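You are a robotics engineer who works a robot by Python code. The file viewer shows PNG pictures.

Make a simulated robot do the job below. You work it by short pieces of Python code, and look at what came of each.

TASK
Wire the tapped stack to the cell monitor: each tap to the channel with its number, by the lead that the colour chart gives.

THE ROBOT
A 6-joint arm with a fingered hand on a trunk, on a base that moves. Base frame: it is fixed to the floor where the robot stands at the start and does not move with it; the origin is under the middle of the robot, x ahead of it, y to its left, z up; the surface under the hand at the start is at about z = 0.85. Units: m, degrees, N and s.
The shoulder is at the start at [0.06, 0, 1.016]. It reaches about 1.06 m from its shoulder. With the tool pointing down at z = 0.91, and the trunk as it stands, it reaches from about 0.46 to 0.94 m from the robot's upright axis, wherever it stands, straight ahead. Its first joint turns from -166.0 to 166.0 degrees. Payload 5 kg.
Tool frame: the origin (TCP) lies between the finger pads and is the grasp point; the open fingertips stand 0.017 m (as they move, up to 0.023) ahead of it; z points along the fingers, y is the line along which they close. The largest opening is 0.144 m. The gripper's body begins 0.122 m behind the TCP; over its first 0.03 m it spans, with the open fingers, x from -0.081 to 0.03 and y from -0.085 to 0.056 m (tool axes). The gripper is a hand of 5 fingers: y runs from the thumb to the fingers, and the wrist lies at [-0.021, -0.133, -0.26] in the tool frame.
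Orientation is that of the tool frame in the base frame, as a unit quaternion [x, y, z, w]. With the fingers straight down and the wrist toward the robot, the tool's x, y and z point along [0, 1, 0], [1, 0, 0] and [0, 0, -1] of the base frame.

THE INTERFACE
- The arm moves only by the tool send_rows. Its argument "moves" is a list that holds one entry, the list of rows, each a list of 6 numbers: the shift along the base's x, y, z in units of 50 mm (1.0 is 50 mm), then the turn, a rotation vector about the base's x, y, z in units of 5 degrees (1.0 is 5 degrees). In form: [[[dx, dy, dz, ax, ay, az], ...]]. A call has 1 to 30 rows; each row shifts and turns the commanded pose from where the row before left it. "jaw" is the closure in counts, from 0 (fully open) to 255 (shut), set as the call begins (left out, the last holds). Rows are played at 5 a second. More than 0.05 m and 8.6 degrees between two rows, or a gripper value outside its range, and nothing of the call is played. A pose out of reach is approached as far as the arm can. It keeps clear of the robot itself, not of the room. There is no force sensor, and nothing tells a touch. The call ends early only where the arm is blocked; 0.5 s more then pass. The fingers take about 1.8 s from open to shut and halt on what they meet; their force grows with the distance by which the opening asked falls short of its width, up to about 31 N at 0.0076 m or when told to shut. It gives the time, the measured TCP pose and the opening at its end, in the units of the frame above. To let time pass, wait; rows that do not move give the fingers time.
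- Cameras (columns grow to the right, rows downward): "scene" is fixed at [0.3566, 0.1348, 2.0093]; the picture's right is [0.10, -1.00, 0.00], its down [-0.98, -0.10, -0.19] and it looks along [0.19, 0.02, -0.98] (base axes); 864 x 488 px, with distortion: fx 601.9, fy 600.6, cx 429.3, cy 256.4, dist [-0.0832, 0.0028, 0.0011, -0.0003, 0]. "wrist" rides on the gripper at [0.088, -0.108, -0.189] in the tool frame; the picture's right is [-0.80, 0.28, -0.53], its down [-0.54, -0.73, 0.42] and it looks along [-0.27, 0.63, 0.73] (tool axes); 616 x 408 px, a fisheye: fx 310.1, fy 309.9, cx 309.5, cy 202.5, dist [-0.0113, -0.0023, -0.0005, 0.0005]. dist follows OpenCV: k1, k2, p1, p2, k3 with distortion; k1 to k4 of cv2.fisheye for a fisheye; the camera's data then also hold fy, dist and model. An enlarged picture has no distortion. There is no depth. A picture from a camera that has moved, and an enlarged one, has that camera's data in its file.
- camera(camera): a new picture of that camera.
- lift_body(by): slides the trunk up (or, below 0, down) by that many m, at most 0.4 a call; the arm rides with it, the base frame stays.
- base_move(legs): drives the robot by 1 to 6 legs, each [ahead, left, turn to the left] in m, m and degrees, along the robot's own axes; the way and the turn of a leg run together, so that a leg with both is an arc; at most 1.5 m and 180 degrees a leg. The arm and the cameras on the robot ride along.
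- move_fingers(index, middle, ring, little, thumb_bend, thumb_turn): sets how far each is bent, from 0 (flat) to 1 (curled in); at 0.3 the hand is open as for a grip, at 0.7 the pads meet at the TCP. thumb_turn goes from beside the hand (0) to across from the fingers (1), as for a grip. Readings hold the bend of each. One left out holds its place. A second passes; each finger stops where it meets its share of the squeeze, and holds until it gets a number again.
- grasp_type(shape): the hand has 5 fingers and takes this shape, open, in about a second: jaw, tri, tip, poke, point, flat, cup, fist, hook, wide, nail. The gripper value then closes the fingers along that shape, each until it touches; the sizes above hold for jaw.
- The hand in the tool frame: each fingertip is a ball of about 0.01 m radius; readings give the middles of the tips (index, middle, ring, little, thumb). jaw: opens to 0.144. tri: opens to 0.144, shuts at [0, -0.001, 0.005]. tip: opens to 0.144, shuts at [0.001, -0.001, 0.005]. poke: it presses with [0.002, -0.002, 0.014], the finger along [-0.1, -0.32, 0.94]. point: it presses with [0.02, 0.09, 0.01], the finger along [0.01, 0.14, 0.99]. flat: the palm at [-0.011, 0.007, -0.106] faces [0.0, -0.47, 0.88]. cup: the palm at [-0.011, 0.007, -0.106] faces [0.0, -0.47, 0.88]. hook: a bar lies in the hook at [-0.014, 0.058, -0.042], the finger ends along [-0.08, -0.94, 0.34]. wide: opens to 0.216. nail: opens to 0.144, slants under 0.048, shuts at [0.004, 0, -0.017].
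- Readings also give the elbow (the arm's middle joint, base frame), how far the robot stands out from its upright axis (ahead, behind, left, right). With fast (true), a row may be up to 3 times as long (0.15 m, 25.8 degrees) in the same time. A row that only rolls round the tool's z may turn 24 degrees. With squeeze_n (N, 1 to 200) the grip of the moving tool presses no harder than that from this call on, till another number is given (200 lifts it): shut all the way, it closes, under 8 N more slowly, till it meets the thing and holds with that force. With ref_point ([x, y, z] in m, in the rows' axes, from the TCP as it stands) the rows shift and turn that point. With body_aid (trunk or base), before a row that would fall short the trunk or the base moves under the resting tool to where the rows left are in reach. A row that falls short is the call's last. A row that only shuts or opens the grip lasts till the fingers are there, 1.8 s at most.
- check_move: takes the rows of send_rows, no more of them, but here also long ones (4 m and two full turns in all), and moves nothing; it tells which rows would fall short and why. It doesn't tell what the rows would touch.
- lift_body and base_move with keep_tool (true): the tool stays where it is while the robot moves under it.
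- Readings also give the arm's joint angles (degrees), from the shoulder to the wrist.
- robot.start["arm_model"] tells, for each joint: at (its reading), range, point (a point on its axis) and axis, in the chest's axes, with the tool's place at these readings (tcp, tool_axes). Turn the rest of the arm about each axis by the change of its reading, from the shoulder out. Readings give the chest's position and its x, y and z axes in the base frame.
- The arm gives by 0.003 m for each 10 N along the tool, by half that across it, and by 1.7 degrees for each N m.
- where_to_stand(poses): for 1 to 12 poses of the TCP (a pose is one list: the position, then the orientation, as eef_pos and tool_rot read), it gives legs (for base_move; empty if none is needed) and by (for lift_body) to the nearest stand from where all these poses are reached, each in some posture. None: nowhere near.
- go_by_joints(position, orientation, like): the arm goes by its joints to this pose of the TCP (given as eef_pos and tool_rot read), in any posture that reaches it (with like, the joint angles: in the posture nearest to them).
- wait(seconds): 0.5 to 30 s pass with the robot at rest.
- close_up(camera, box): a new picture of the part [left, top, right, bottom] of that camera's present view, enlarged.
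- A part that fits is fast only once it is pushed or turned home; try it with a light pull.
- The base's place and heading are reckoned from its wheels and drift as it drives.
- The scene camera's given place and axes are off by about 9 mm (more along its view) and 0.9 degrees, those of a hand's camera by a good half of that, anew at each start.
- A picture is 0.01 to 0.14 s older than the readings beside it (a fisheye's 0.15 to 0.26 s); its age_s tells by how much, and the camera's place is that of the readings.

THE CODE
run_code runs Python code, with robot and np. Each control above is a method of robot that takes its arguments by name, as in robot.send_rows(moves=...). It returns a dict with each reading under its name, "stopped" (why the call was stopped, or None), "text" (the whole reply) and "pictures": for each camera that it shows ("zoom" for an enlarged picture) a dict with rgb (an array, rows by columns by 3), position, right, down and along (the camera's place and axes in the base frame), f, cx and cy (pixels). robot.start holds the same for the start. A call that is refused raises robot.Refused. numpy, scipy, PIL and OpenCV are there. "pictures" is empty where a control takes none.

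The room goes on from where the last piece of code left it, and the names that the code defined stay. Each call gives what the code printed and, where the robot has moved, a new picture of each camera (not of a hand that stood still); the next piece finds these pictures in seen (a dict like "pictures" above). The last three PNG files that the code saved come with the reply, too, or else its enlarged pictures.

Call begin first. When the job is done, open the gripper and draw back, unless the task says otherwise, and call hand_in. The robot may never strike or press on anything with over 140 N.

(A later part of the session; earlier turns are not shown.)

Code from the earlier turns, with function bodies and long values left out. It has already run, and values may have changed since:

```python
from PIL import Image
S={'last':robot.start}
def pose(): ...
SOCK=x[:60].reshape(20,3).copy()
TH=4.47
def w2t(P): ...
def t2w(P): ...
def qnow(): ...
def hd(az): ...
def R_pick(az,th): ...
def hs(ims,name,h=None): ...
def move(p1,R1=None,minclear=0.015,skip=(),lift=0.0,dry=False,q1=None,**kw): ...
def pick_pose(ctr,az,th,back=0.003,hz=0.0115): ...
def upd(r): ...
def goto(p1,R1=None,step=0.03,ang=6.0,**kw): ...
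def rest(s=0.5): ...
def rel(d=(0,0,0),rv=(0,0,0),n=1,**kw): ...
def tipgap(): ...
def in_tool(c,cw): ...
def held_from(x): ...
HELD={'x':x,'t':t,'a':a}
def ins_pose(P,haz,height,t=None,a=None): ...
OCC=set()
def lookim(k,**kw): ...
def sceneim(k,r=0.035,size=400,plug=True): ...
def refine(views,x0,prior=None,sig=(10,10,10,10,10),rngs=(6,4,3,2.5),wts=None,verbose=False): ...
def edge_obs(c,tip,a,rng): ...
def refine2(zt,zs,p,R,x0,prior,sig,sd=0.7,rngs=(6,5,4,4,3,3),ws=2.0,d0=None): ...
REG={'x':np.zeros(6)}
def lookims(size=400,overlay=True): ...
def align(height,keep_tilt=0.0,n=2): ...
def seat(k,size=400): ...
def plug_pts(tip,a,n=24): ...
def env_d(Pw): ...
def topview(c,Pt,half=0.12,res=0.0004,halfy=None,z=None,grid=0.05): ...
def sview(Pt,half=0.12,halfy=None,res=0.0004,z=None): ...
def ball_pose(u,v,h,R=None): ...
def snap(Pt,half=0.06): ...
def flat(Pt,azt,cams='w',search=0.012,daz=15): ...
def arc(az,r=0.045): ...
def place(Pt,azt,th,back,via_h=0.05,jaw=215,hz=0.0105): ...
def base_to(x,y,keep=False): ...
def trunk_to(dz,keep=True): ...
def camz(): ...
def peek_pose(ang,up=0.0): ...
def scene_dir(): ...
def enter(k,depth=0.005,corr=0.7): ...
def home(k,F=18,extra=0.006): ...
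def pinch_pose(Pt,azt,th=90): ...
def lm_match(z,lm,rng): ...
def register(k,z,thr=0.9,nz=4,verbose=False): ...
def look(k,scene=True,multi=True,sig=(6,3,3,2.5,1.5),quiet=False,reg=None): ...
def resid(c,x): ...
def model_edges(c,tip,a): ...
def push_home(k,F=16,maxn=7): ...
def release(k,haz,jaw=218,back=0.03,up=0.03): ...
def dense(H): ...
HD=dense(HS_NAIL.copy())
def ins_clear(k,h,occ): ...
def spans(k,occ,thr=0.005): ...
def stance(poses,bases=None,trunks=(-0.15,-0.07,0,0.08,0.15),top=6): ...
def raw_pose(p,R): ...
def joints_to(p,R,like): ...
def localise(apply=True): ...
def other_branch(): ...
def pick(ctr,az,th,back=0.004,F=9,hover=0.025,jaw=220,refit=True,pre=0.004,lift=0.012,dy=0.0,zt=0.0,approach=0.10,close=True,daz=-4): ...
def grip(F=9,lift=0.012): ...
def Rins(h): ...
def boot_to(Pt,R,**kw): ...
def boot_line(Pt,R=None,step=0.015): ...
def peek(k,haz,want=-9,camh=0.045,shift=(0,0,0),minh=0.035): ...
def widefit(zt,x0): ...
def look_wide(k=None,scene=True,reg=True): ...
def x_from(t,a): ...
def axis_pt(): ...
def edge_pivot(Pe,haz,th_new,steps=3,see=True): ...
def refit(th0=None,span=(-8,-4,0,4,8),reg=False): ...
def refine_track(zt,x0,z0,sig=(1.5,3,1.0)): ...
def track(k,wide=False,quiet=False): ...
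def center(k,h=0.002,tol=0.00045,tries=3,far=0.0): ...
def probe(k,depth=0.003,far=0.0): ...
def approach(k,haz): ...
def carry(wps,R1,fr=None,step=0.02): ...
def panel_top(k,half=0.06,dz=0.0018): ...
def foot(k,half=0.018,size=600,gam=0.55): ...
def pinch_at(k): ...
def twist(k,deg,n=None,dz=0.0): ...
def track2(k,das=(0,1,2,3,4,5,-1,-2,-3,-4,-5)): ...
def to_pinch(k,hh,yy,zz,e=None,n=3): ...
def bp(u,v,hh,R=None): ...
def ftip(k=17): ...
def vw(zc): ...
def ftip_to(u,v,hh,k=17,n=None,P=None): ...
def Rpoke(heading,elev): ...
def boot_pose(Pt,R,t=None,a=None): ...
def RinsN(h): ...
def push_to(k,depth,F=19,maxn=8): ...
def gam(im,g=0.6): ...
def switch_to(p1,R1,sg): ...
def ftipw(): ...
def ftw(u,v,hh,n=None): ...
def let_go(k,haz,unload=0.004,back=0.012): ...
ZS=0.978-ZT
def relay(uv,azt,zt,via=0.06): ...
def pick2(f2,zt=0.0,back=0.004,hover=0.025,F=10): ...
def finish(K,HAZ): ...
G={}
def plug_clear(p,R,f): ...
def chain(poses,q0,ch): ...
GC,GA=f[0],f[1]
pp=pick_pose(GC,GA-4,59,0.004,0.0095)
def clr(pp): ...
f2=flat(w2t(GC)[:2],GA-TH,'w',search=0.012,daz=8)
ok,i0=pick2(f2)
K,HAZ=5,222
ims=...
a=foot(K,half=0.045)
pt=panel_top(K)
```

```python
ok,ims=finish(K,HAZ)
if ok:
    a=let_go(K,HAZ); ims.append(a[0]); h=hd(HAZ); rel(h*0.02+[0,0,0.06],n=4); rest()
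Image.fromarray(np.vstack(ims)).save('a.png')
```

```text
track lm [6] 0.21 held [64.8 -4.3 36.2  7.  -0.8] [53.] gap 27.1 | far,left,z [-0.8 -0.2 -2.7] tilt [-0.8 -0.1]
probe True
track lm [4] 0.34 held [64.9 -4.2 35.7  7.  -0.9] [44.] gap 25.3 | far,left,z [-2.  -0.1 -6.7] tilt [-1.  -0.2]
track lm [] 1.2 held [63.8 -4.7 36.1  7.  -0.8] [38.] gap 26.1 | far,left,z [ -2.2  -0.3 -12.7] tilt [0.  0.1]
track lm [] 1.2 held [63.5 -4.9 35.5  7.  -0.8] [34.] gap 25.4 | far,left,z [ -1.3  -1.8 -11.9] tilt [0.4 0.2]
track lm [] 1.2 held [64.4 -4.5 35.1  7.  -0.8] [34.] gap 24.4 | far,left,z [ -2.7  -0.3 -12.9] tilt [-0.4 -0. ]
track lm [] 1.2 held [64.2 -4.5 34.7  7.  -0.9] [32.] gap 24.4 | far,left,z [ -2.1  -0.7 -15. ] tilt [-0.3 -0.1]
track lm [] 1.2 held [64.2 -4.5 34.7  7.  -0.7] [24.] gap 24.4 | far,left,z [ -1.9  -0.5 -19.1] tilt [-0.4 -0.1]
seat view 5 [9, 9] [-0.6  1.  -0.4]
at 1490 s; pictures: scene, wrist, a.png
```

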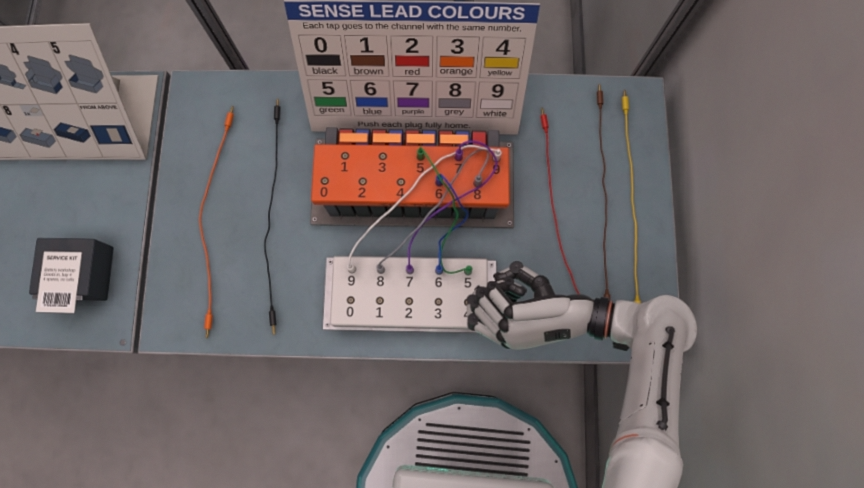

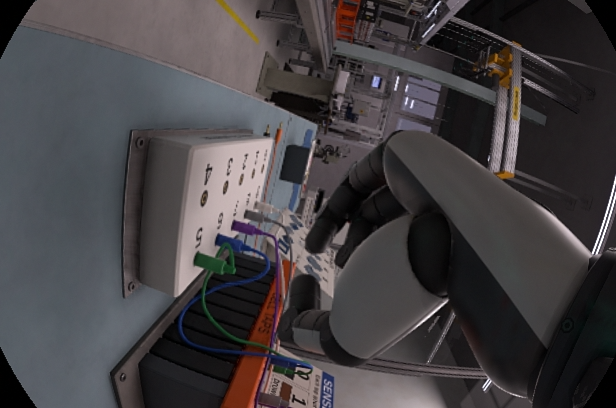

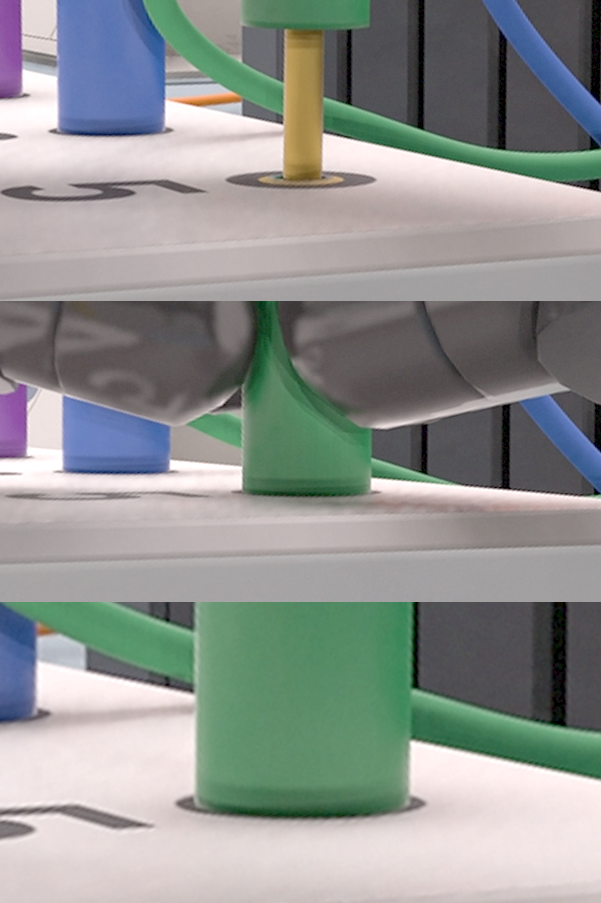

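```python
p,R=pose(); move([0.58,0.12,1.25],R); rest()
G['yf']=flat((0.922,-0.285),0,'s'); G['bf']=flat((0.934,-0.232),0,'s'); G['yn']=flat((0.498,-0.287),180,'s')
GC,GA=G['yf'][0],G['yf'][1]; pp=pick_pose(GC,GA-4,59,0.004,0.0095); print(plug_clear(*pp,G['bf']),clr(pp))
stance([pp],bases=[(0,0)],top=6)
def pclr(pp):
    H=pp[0]+pp[1].apply(HD[:,:3]); D=env_d(H); return min((round(float((v-HD[:,3]).min()),4),k) for k,v in D.items() if k.startswith('plug') or k=='sign')
for uv in ((0.70,0.225),(0.70,0.24),(0.69,0.23),(0.70,0.255)):
    print(uv,[(az,pclr(pick_pose(t2w([uv[0],uv[1],0]),az+TH-4,59,0.004,0.0095+ZS))) for az in (60,75,90,105,120)])
print(spans(14,OCC),[round(ins_clear(14,hh,OCC)*1000) for hh in range(80,190,10)])
hs([sview((0.64,0.12),0.20,0.19,0.0006,z=0.96)],'a.png')
```

```text
flat s [ 0.9229 -0.2846] az_t -0.5 score 10.0
flat s [ 0.9341 -0.232 ] az_t -0.5 score 8.1
flat s [ 0.4989 -0.2868] az_t 179.5 score 10.0
(-0.006, 6, -0.012) {'stack': 0.0877, 'wall': 0.047, 'sign': 0.072}
(0, (0, 0), -0.07, [[6, 60, 41, 154, -63, -50]])
(0, (0, 0), 0, [[6, 63, 45, 148, -57, -45]])
(0, (0, 0), 0.08, [[6, 69, 45, 142, -52, -40]])
(0, (0, 0), 0.15, [[6, 77, 41, 138, -50, -37]])
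(30, (0, 0), -0.15, [[6, 60, 28, -59, 74, 83]])
(30, (0, 0), -0.07, [[6, 60, 41, -60, 63, 96]])
(0.7, 0.225) [(60, (0.0266, 'plug16')), (75, (0.0038, 'plug16')), (90, (0.0049, 'plug16')), (105, (-0.0019, 'plug15')), (120, (0.0039, 'plug15'))]
(0.7, 0.24) [(60, (0.0349, 'plug16')), (75, (0.0139, 'plug16')), (90, (0.0139, 'plug15')), (105, (-0.0037, 'plug15')), (120, (0.0099, 'plug15'))]
(0.69, 0.23) [(60, (0.0335, 'plug16')), (75, (0.0123, 'plug16')), (90, (0.0045, 'plug16')), (105, (0.0007, 'plug15')), (120, (-0.0004, 'plug15'))]
(0.7, 0.255) [(60, (0.0452, 'plug16')), (75, (0.0265, 'plug16')), (90, (0.0155, 'plug15')), (105, (0.0039, 'plug15')), (120, (0.0203, 'plug15'))]
[(70, 185, 46)] [17, 25, 33, 38, 42, 45, 44, 35, 26, 18, 9]
at 1494 s; pictures: scene, wrist, a.png
```

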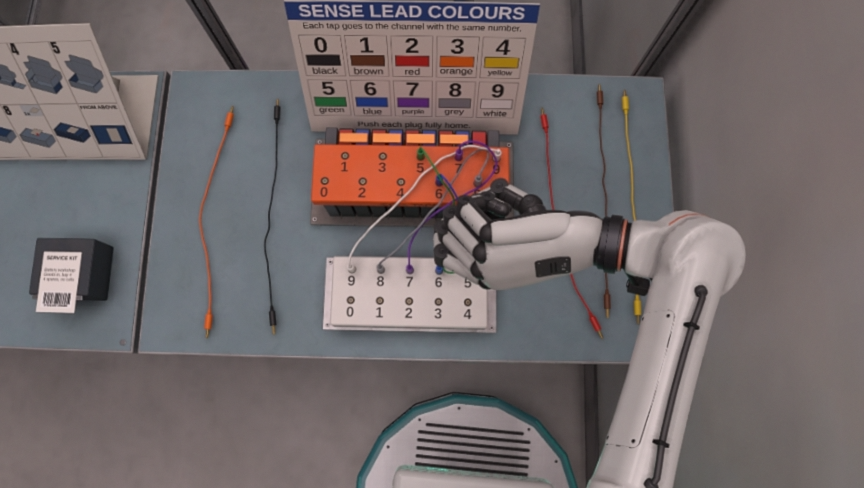

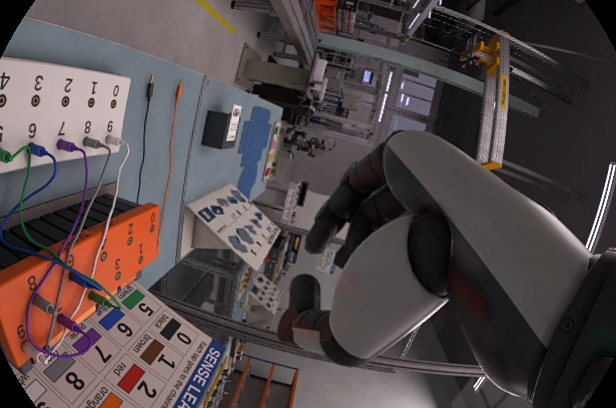

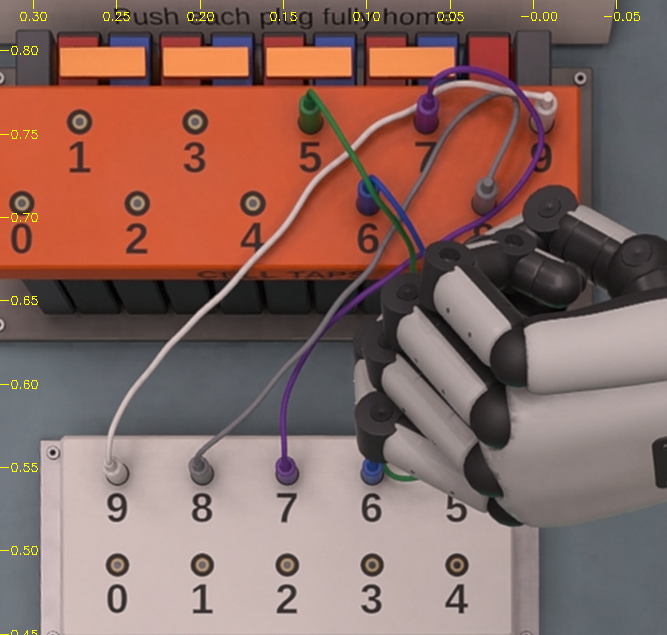

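```python
trunk_to(0.0); switch_to(np.array([0.60,0.0,1.27]),pp[1],1); upd(robot.grasp_type(shape='poke')); rest(1.0)
Rk=R_pick(TH,72)
for P in ((0.90,-0.22,0.15),(0.932,-0.2585,0.03),(0.932,-0.2585,0.011),(0.932,-0.22,0.011)): print(move(*ball_pose(*P,Rk),dry=True,minclear=-0.02))
move(*ball_pose(0.90,-0.22,0.15,Rk)); move(*ball_pose(0.932,-0.2585,0.035,Rk),minclear=0.005); rest(); ftipw()
hs([snap((0.92,-0.25))],'a.png')
```

```text
[  16.5    2.9    0.    92.4  -67.3 -120.6   53.4] [array([-19.2834,  -4.1808,   0.    ,  84.7239, -77.3357, 103.5695,  85.3254])]
sweep (0.17, 'wall', 26)
joints [-19.2, -4.2, 0.0, 84.5, -77.3, 103.6, 85.0]
Traceback (most recent call last):
  File "code225", line 3, in <module>
    for P in ((0.90,-0.22,0.15),(0.932,-0.2585,0.03),(0.932,-0.2585,0.011),(0.932,-0.22,0.011)): print(move(*ball_pose(*P,Rk),dry=True,minclear=-0.02))
                                                                                                       ~~~~^^^^^^^^^^^^^^^^^^^^^^^^^^^^^^^^^^^^^^^^^^^
  File "code18", line 46, in move
    if best is None: raise RuntimeError(f'no path {cands}')
                     ^^^^^^^^^^^^^^^^^^^^^^^^^^^^^^^^^^^^^^
RuntimeError: no path [None]
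at 1506 s; pictures: scene, wrist
```

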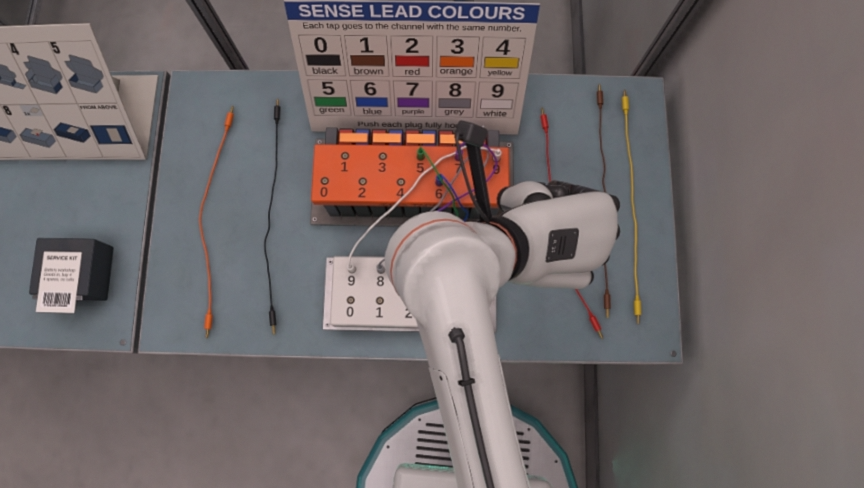

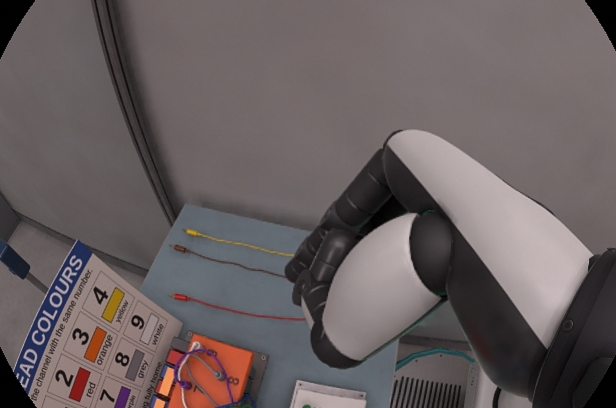

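```python
Rk=R_pick(TH,56)
for P in ((0.87,-0.22,0.13),(0.932,-0.2585,0.03),(0.932,-0.2585,0.011),(0.932,-0.22,0.011)): print(move(*ball_pose(*P,Rk),dry=True,minclear=-0.02))
move(*ball_pose(0.87,-0.22,0.13,Rk)); move(*ball_pose(0.932,-0.2585,0.035,Rk),minclear=0.005); rest(); ftipw()
hs([snap((0.92,-0.25))],'a.png')
```

```text
{'n': 18, 'clear': (0.0802, 'sign', 7), 'margin': 58.6, 'q6': 53.4, 'end': [3, 38, 71, -63, 53, 108]}
{'n': 23, 'clear': (0.0371, 'table', 0), 'margin': 51.3, 'q6': 50.4, 'end': [5, 56, 53, -63, 50, 108]}
{'n': 23, 'clear': (0.0181, 'table', 0), 'margin': 51.9, 'q6': 49.0, 'end': [5, 57, 54, -64, 49, 110]}
{'n': 23, 'clear': (0.0181, 'table', 0), 'margin': 54.1, 'q6': 50.9, 'end': [2, 56, 56, -66, 51, 114]}
tip [ 0.9323 -0.2593  0.0353]
at 1512 s; pictures: scene, wrist, a.png
```

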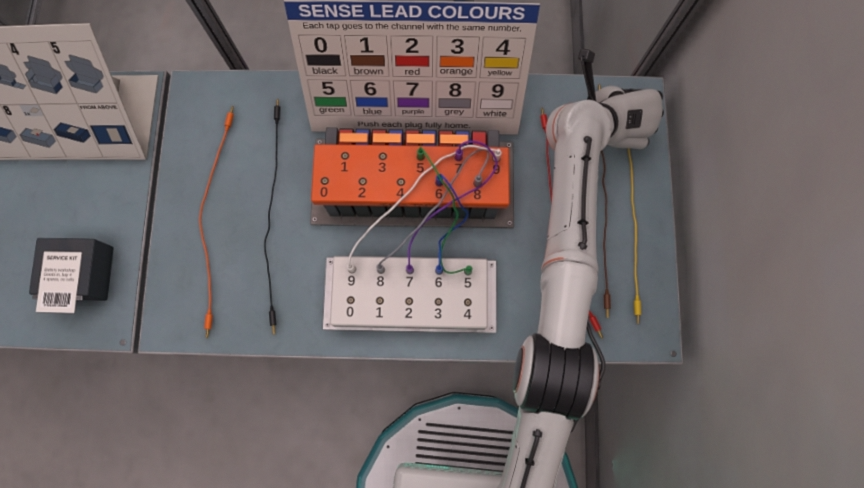

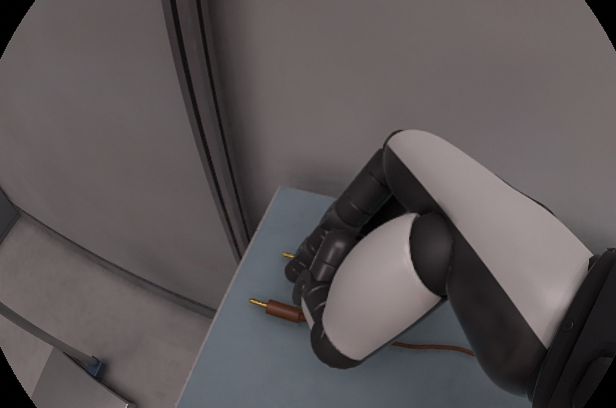

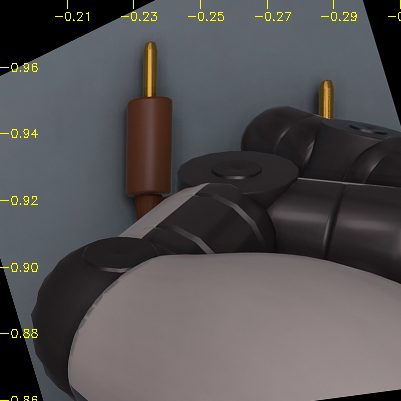

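```python
ftw(0.930,-0.256,0.0112); ftw(0.930,-0.221,0.0112); ftw(0.928,-0.232,0.04); rel([-0.04,0,0.07],n=4); rest()
upd(robot.grasp_type(shape='nail')); rel(jaw=222,squeeze_n=9); rest()
G['bf']=flat((0.934,-0.206),5,'w',search=0.02); fy=flat((0.923,-0.285),0,'w'); print(plug_clear(*pp,G['bf']))
move(pp[0]+[0,0.0,0.03],pp[1],minclear=0.003,step=0.02); rest()
f2=flat(w2t(GC)[:2],GA-TH,'w',search=0.008,daz=6)
hs([G['bf'][3],f2[3],snap((0.92,-0.25))],'a.png',380)
```

```text
tip [ 0.9323 -0.2593  0.0353]
tip [ 0.9296 -0.2541  0.0106]
tip [ 0.929  -0.2205  0.0109]
flat w [ 0.9353 -0.2167] az_t 8.0 score 8.4
flat w [ 0.9243 -0.2854] az_t -0.5 score 11.9
(0.003, 6, -0.012)
flat w [ 0.9241 -0.2851] az_t -0.5 score 9.2
at 1526 s; pictures: scene, wrist, a.png
```

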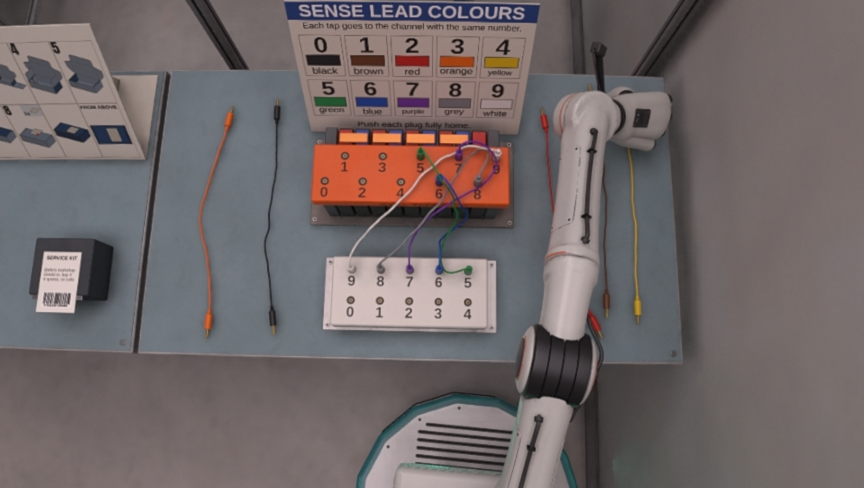

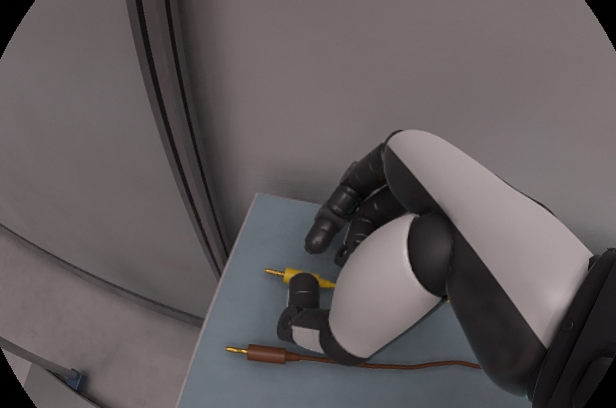

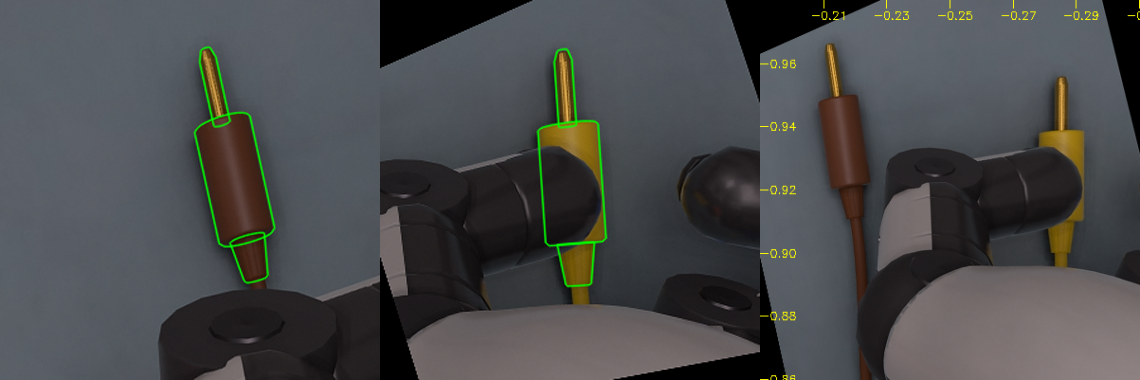

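```python
ok,i0=pick2(f2); R=pose()[1]; ims=[]
if ok:
    carry([(0.87,-0.275,0.95),(0.80,-0.27,1.08),(0.70,-0.265,1.17),(0.60,-0.265,1.225),(0.555,-0.265,1.28),(0.545,-0.245,1.325),(0.52,-0.16,1.32),(0.518,-0.115,1.30)],R,step=0.018); rest(0.5)
    carry([(0.518,-0.115,1.272)],R,step=0.008); rest()
    carry([(0.56,-0.115,1.26),(0.61,-0.112,1.24),(0.655,-0.10,1.21),(0.675,-0.05,1.18)],R,step=0.014)
    ims.append(sview((0.53,-0.08),0.12,0.12,0.0006)); ims.append(refit(66,span=(-8,-4,0,4,8,12))); print(tipgap())
hs(i0+ims,'a.png',380)
```

```text
down [-0.3  0.2  1.5]
moved along,across mm [-0.7 -2.2] daz 0.0 score 12.2
grip gap 26.9 28.8 z [-0.  -0.6 12.4]
look lm []  d [0. 0. 0.] held [56.8 -5.2 36.8  7.7 -1.9] [66.] gap 28.8
refit [([66.0, 2.9, 37.2, 7.8, -3.0], 56), ([66.0, 2.9, 37.2, 7.8, -3.0], 56), ([66.0, 2.9, 37.2, 7.8, -3.0], 56), ([70.5, 0.6, 36.3, 9.0, -2.3], 54)]
27.4
at 1558 s; pictures: scene, wrist, a.png
```

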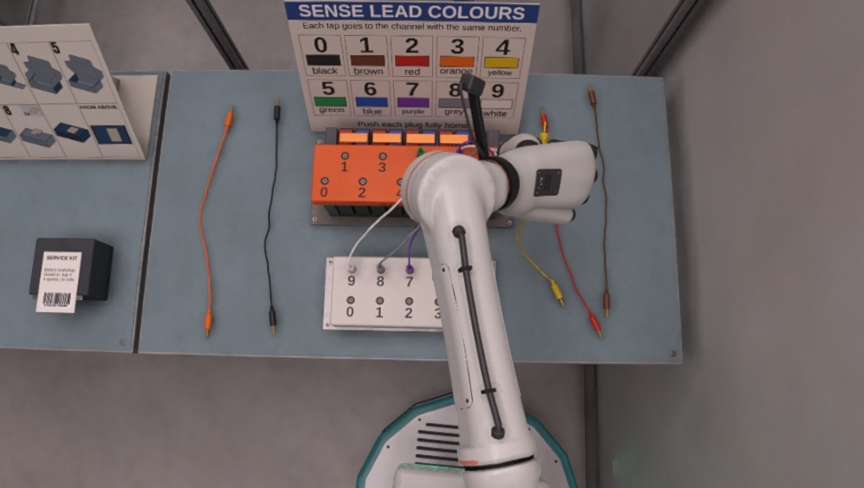

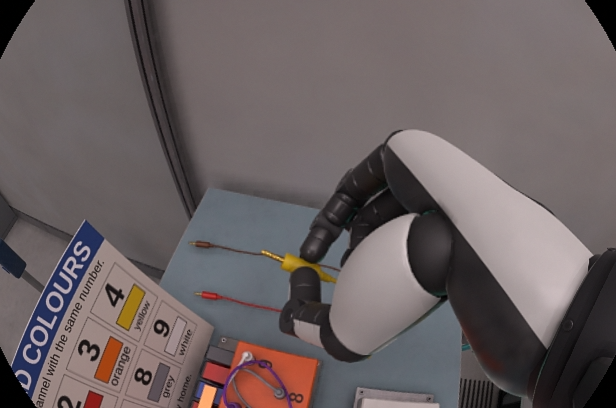

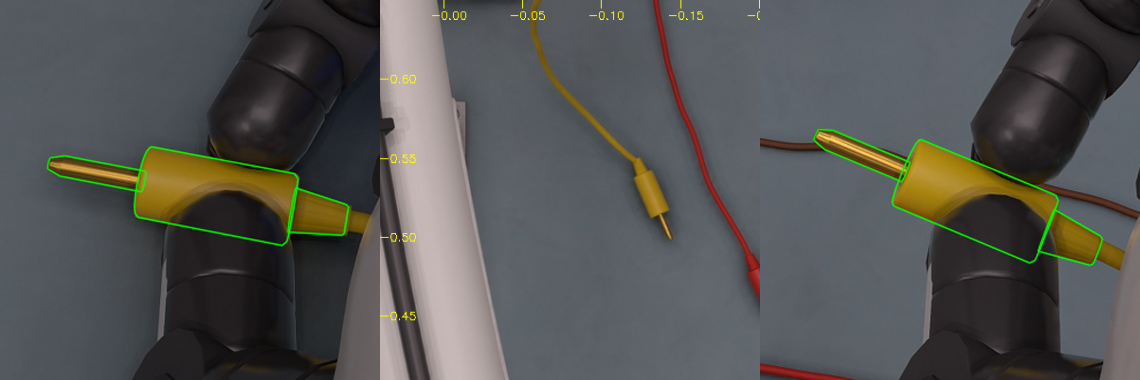

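```python
Rc=R_pick(62+TH-4,59)
carry([(0.68,0.02,1.14),(0.68,0.10,1.10),(0.685,0.17,1.06)],Rc); print(tipgap(),qnow())
f=relay((0.705,0.225),62,ZS,via=0.045)
hs([f[3],sview((0.6,0.06),0.22,0.18,0.0008,z=0.92)],'a.png',450)
```

```text
27.2 [-21.3   4.5   0.  105.2 -31.9  30.6  69.3]
(0.007, 'stack', 12)
[4, 4] [-1.   1.7 16.4] [-25.5  10.4   0.  108.  -47.4  24.1  91.4]
[0.7015 0.2268 0.9845] 51.5 9.9
at 1572 s; pictures: scene, wrist, a.png
```

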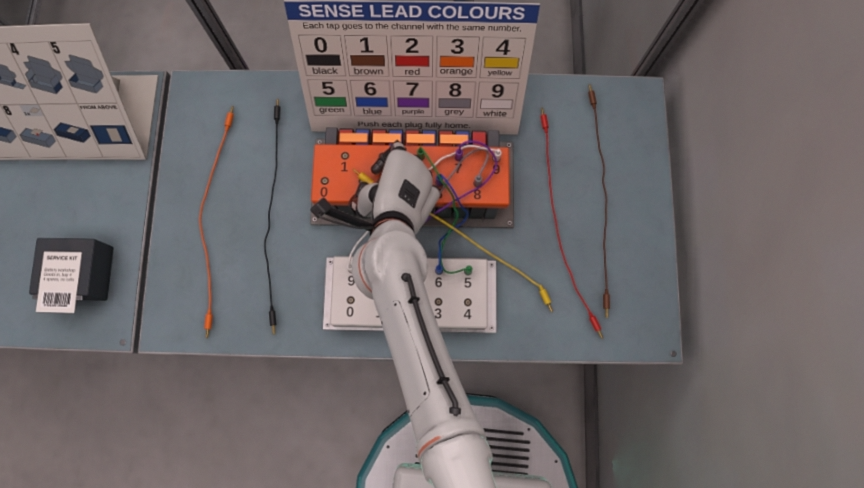

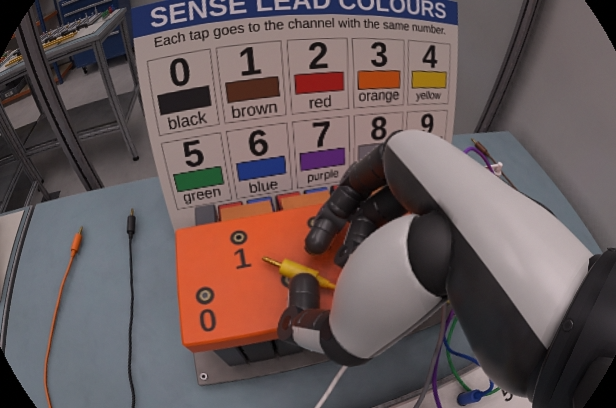

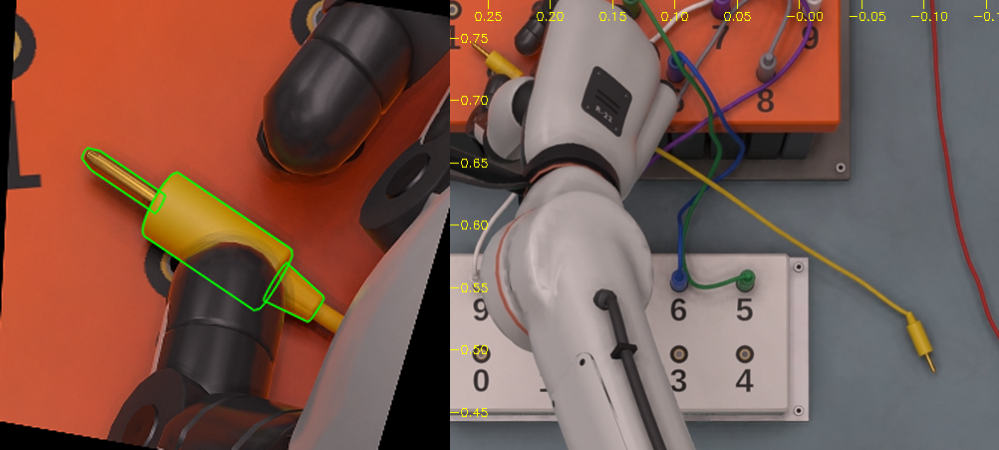

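```python
K,HAZ=14,112
ok,i0=pick2(f,zt=ZS,hover=0.02,F=11); ims=[]
if ok:
    carry([(0.69,0.19,1.04),(0.69,0.17,1.065),(0.69,0.155,1.072)],Rins(HAZ),fr=[0,0.4,1]); rest()
    i0.append(refit())
    ims=peek(K,HAZ,want=-9-0.8*max(0,60-HELD['x'][0]),shift=t2w([0.0,-0.015,0]),camh=0.04)
hs(i0+ims,'a.png',380)
```

```text
down [-0.8 -0.7  1.1]
moved along,across mm [-0.4  0.6] daz 0.0 score 12.0
grip gap 25.9 29.0 z [-0.1 -1.1 13.7]
look lm []  d [0. 0. 0.] held [57.2 -6.9 38.2  7.  -1.3] [53.] gap 29.0
refit [([59.6, -6.3, 38.2, 7.0, -1.3], 63), ([59.6, -6.3, 38.2, 7.0, -1.3], 63), ([59.6, -6.3, 38.2, 7.0, -1.3], 63), ([51.6, -2.4, 40.2, 5.7, -1.9], 39)]
peek ang -13 up 0.007 [ -8.7 -13.6]
look lm [9] [0.08 0.04 0.04] d [0.  0.3 0. ] held [61.7 -7.3 38.   6.  -1.9] [64. 30.] gap 28.4
[([61.7, -7.3, 38.0, 6.0, -1.9], 124), ([61.7, -7.3, 38.0, 6.0, -1.9], 124), ([55.0, -3.7, 38.4, 6.4, -1.6], 116), ([55.0, -3.7, 38.4, 6.4, -1.6], 116)]
at 1588 s; pictures: scene, wrist, a.png
```

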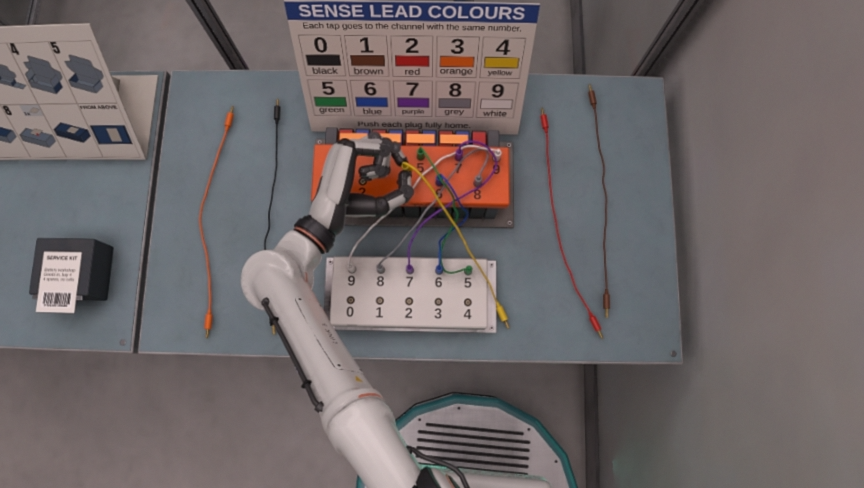

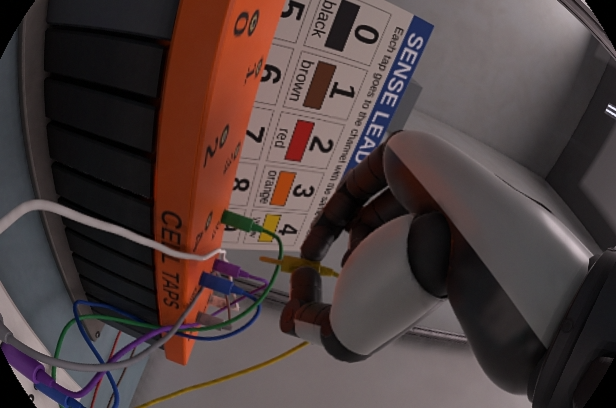

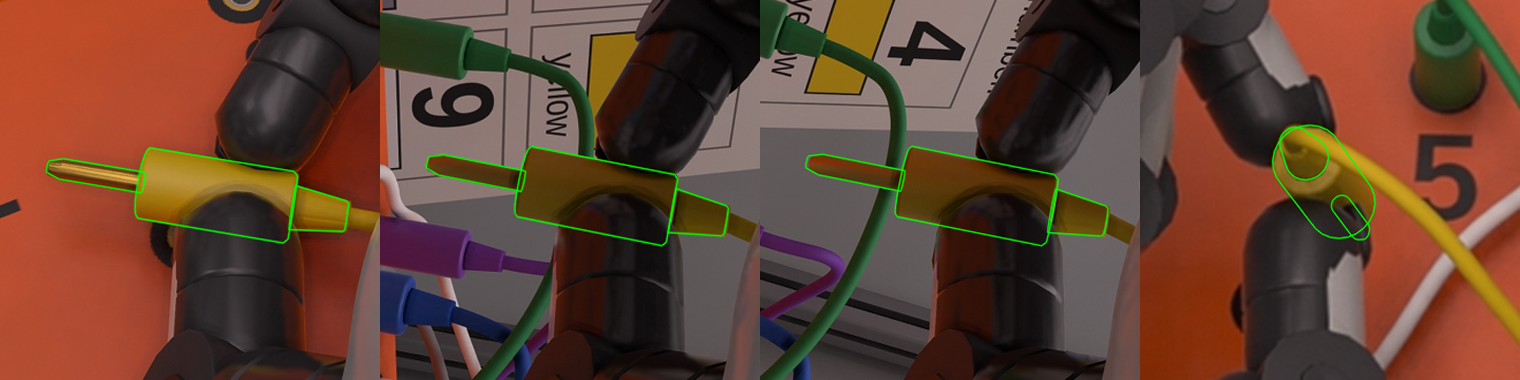

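```python
approach(K,HAZ); center(K); a=foot(K,half=0.04); pt=panel_top(K)
hs(lookims(400)+[a,pt[0]],'a.png',400)
```

```text
track lm [11] 0.06 held [62.  -7.2 37.7  6.  -1.6] [63.] gap 27.1 | far,left,z [ 0.2  0.4 13.3] tilt [ 0.  -0.1]
track lm [9] 0.06 held [61.9 -7.2 37.7  6.  -1.6] [60.] gap 27.1 | far,left,z [ 0.1 -0.1  3.5] tilt [ 0.  -0.1]
track lm [9] 0.08 held [61.9 -7.2 37.7  6.  -1.6] [60.] gap 27.1 | far,left,z [ 0.4 -0.   2.2] tilt [ 0.1 -0.1]
at 1592 s; pictures: scene, wrist, a.png
```

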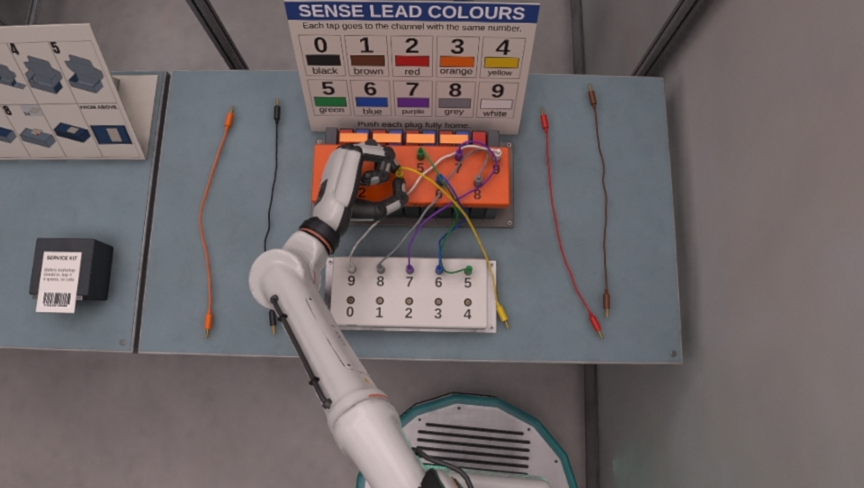

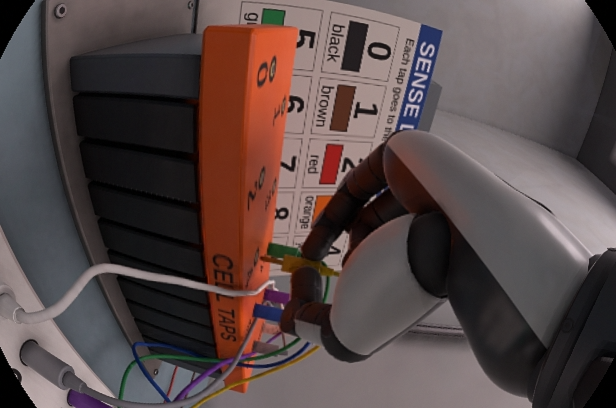

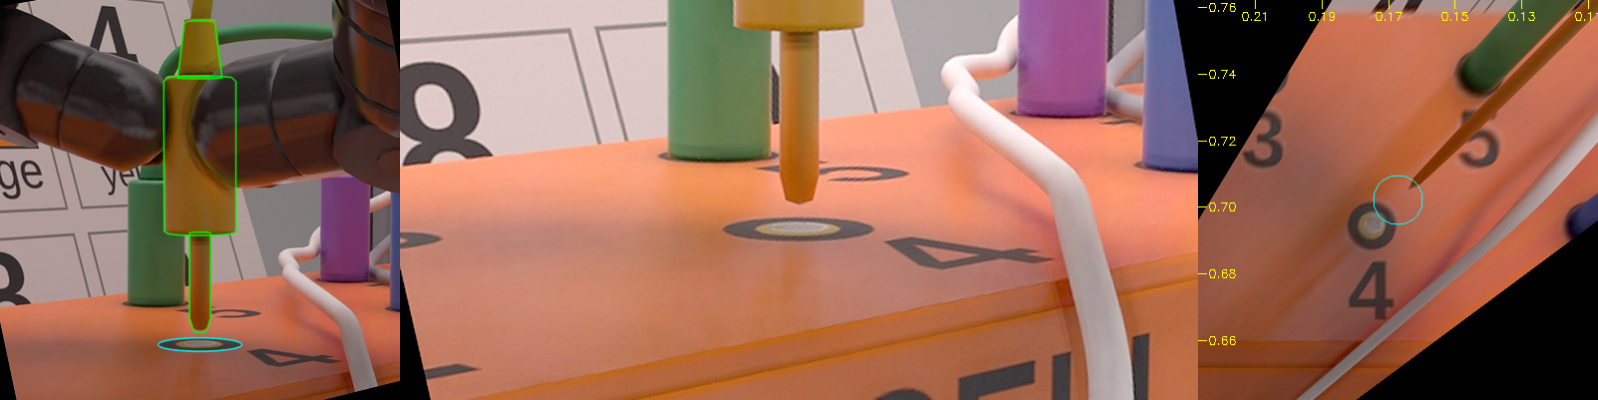

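```python
ok,ims=finish(K,HAZ)
if ok:
    a=let_go(K,HAZ); ims.append(a[0]); h=hd(HAZ); rel(h*0.02+[0,0,0.06],n=4); p,R=pose(); move(p+[-0.03,0.03,0.1],R); rest()
    f=flat((0.49,-0.03),200,'s',search=0.02); GC,GA=f[0],f[1]
Image.fromarray(np.vstack(ims)).save('a.png'); hs([sview((0.56,0.0),0.14,0.15,0.0006,z=0.87)],'b.png')
```

```text
track lm [8] 0.08 held [63.  -6.7 37.6  6.  -1.6] [53.] gap 27.1 | far,left,z [-0.6 -0.2 -3.2] tilt [0.1 1. ]
probe True
track lm [8] 0.09 held [63.  -6.7 37.   6.  -1.4] [49.] gap 27.1 | far,left,z [-0.4  0.1 -6.4] tilt [0.1 1.1]
track lm [6] 0.1 held [63.4 -6.5 37.   6.  -1.4] [44.] gap 27.1 | far,left,z [ -0.7   0.2 -11.3] tilt [0.1 1.5]
track lm [6] 0.14 held [62.7 -6.9 36.5  6.  -1.4] [42.] gap 27.6 | far,left,z [ -0.7   0.2 -12.5] tilt [0.1 0.7]
track lm [6] 0.12 held [62.4 -7.  36.   6.  -1.3] [41.] gap 27.6 | far,left,z [ -0.7   0.1 -13.4] tilt [0.1 0.5]
track lm [2] 1.09 held [62.9 -6.8 36.   6.  -1.3] [31.] gap 27.6 | far,left,z [ -0.9   0.1 -17.5] tilt [0.1 1.3]
seat view 14 [9, 9] [-0.2  0.4  0.1]
flat s [ 0.4835 -0.0251] az_t 204.5 score 10.9
at 1609 s; pictures: scene, wrist, a.png, b.png
```

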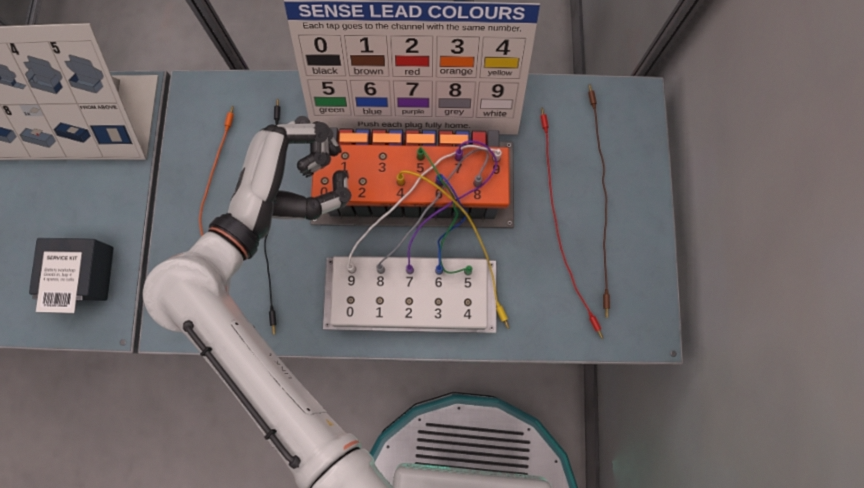

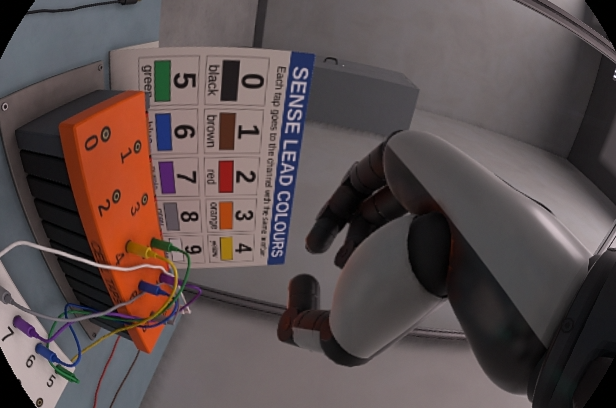

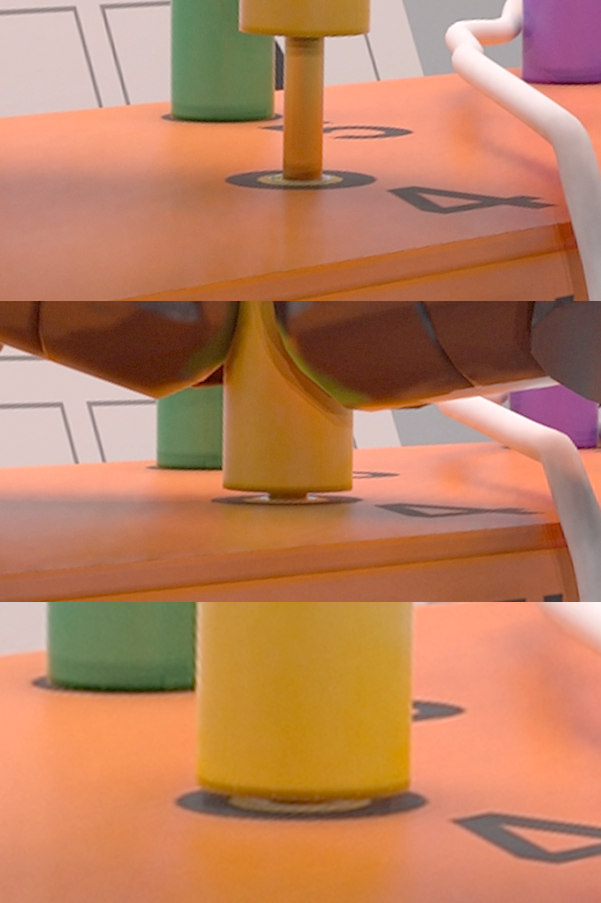

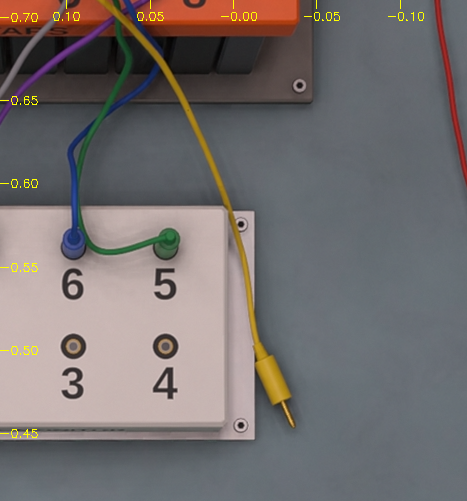

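```python
def regrip_push(K_,HAZ_,depth=0.0167,n=5):
    global K,HAZ
    K,HAZ=K_,HAZ_; OCC.discard(K); h=hd(HAZ)
    HELD['x']=np.array([61,-3,35.0,7.0,-0.5]); HELD['t'],HELD['a']=held_from(HELD['x'])
    pg,Rg=ins_pose(SOCK[K],HAZ,-depth)
    OCC.add(K); move(pg+h*0.04+[0,0,0.06],Rg); goto(pg+h*0.025+[0,0,0.014],Rg,step=0.012); rest(); REG['x']=np.zeros(6)
    zz=0.035-depth
    to_pinch(K,0.018,0.0,zz+0.003); to_pinch(K,0.007,0.0,zz); pinch_at(K)
    rel(jaw=255,squeeze_n=9); rest(0.8); rel(squeeze_n=19); rest()
    HELD['x']=np.array([62,-2.5,35,6.5,-1.5]); HELD['t'],HELD['a']=held_from(HELD['x']); track2(K,(0,-1,1,2,-2)); ims=[]
    for i in range(n):
        rel([0,0,-0.0028]); rest(); e,a=track2(K,(0,-0.7,0.7,-1.5,-2.5))
        if i>=2: ims.append(foot(K))
        if e[2]<-0.0183 or tipgap()<23: break
    return ims or [foot(K)]
ims=regrip_push(14,112,n=4); Image.fromarray(np.vstack(ims)).save('a.png')
```

```text
pinch h,y,z mm [31.3  0.1 33.3] lm [9] gap 42.3
pinch h,y,z mm [18.7 -0.2 20.5] lm [7] gap 42.3
pinch h,y,z mm [ 7.  -0.1 18.9] lm [7] gap 42.3
track lm [7] 0.1 held [62.8 -2.1 36.2  6.5 -1.3] [29.] gap 26.6 | far,left,z [ -2.    0.3 -17.3] tilt [-0.1  1.8]
track lm [6] 0.13 held [62.3 -2.4 35.6  6.5 -1. ] [31.] gap 27.7 | far,left,z [ -2.    0.2 -17.3] tilt [-0.1  1.3]
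track lm [5] 0.13 held [61.3 -2.8 35.5  6.5 -1. ] [28.] gap 27.4 | far,left,z [ -1.    0.1 -18.2] tilt [0.  0.3]
track lm [5] 0.11 held [60.5 -3.2 34.6  6.5 -1.1] [27.] gap 27.4 | far,left,z [ -1.1  -0.1 -18.1] tilt [ 0.1 -0.5]
track lm [5] 0.14 held [60.5 -3.2 31.7  6.5 -1.2] [29.] gap 27.4 | far,left,z [ -1.   -0.  -18.1] tilt [ 0.  -0.5]
at 1623 s; pictures: scene, wrist, a.png
```

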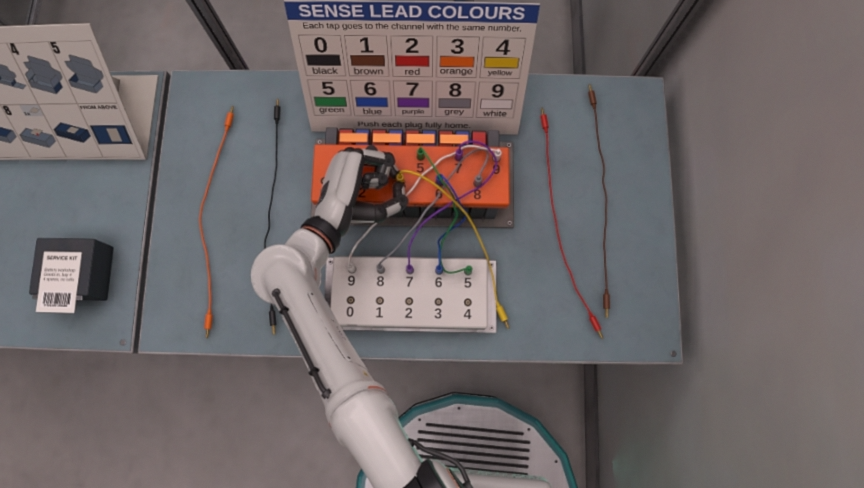

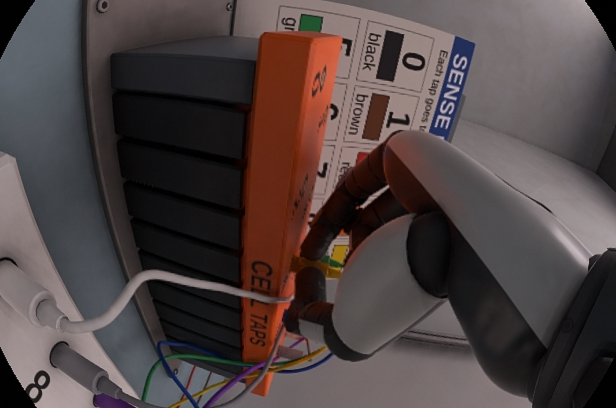

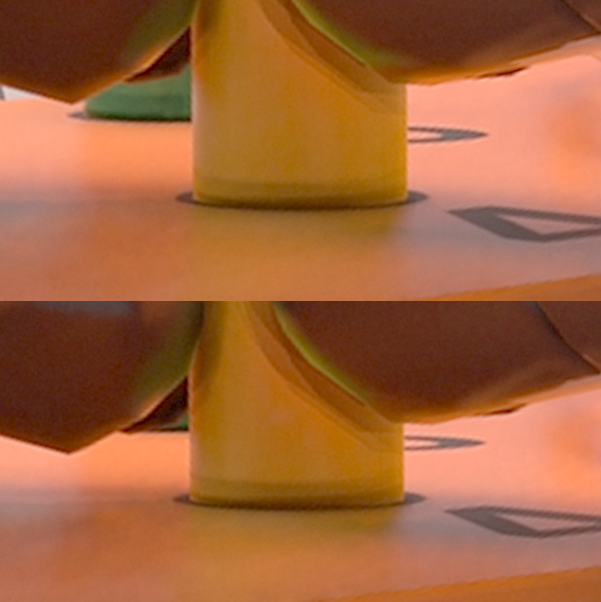

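```python
a=let_go(K,HAZ,unload=0.005); h=hd(HAZ); rel(h*0.02+[0,0,0.06],n=4); p,R=pose(); move([0.58,0.2,1.2],R)
upd(robot.grasp_type(shape='poke')); trunk_to(-0.06)
Rk=R_pick(TH+15,85)
print(move(*ball_pose(0.50,-0.03,0.2,Rk),dry=True)); move(*ball_pose(0.50,-0.03,0.2,Rk)); goto(*ball_pose(0.476,-0.008,0.06,Rk),step=0.02); rest(); ftipw()
print(S['last']['fingertips'])
hs([a[0],snap((0.48,-0.02))],'a.png',400)
```

```text
seat view 14 [9, 9] [-1.   1.5 -0.2]
{'n': 22, 'clear': (0.1463, 'plug5', 5), 'margin': 39.6, 'q6': 92.1, 'end': [-19, -13, 107, -67, 98, 66]}
tip [ 0.4791 -0.0078  0.0589]
[[0.0035, 0.0008, 0.0058], [-0.0135, -0.0045, -0.0672], [-0.0363, -0.01, -0.0787], [-0.0529, -0.0122, -0.0887], [0.009, -0.0044, -0.0579]]
at 1642 s; pictures: scene, wrist, a.png
```

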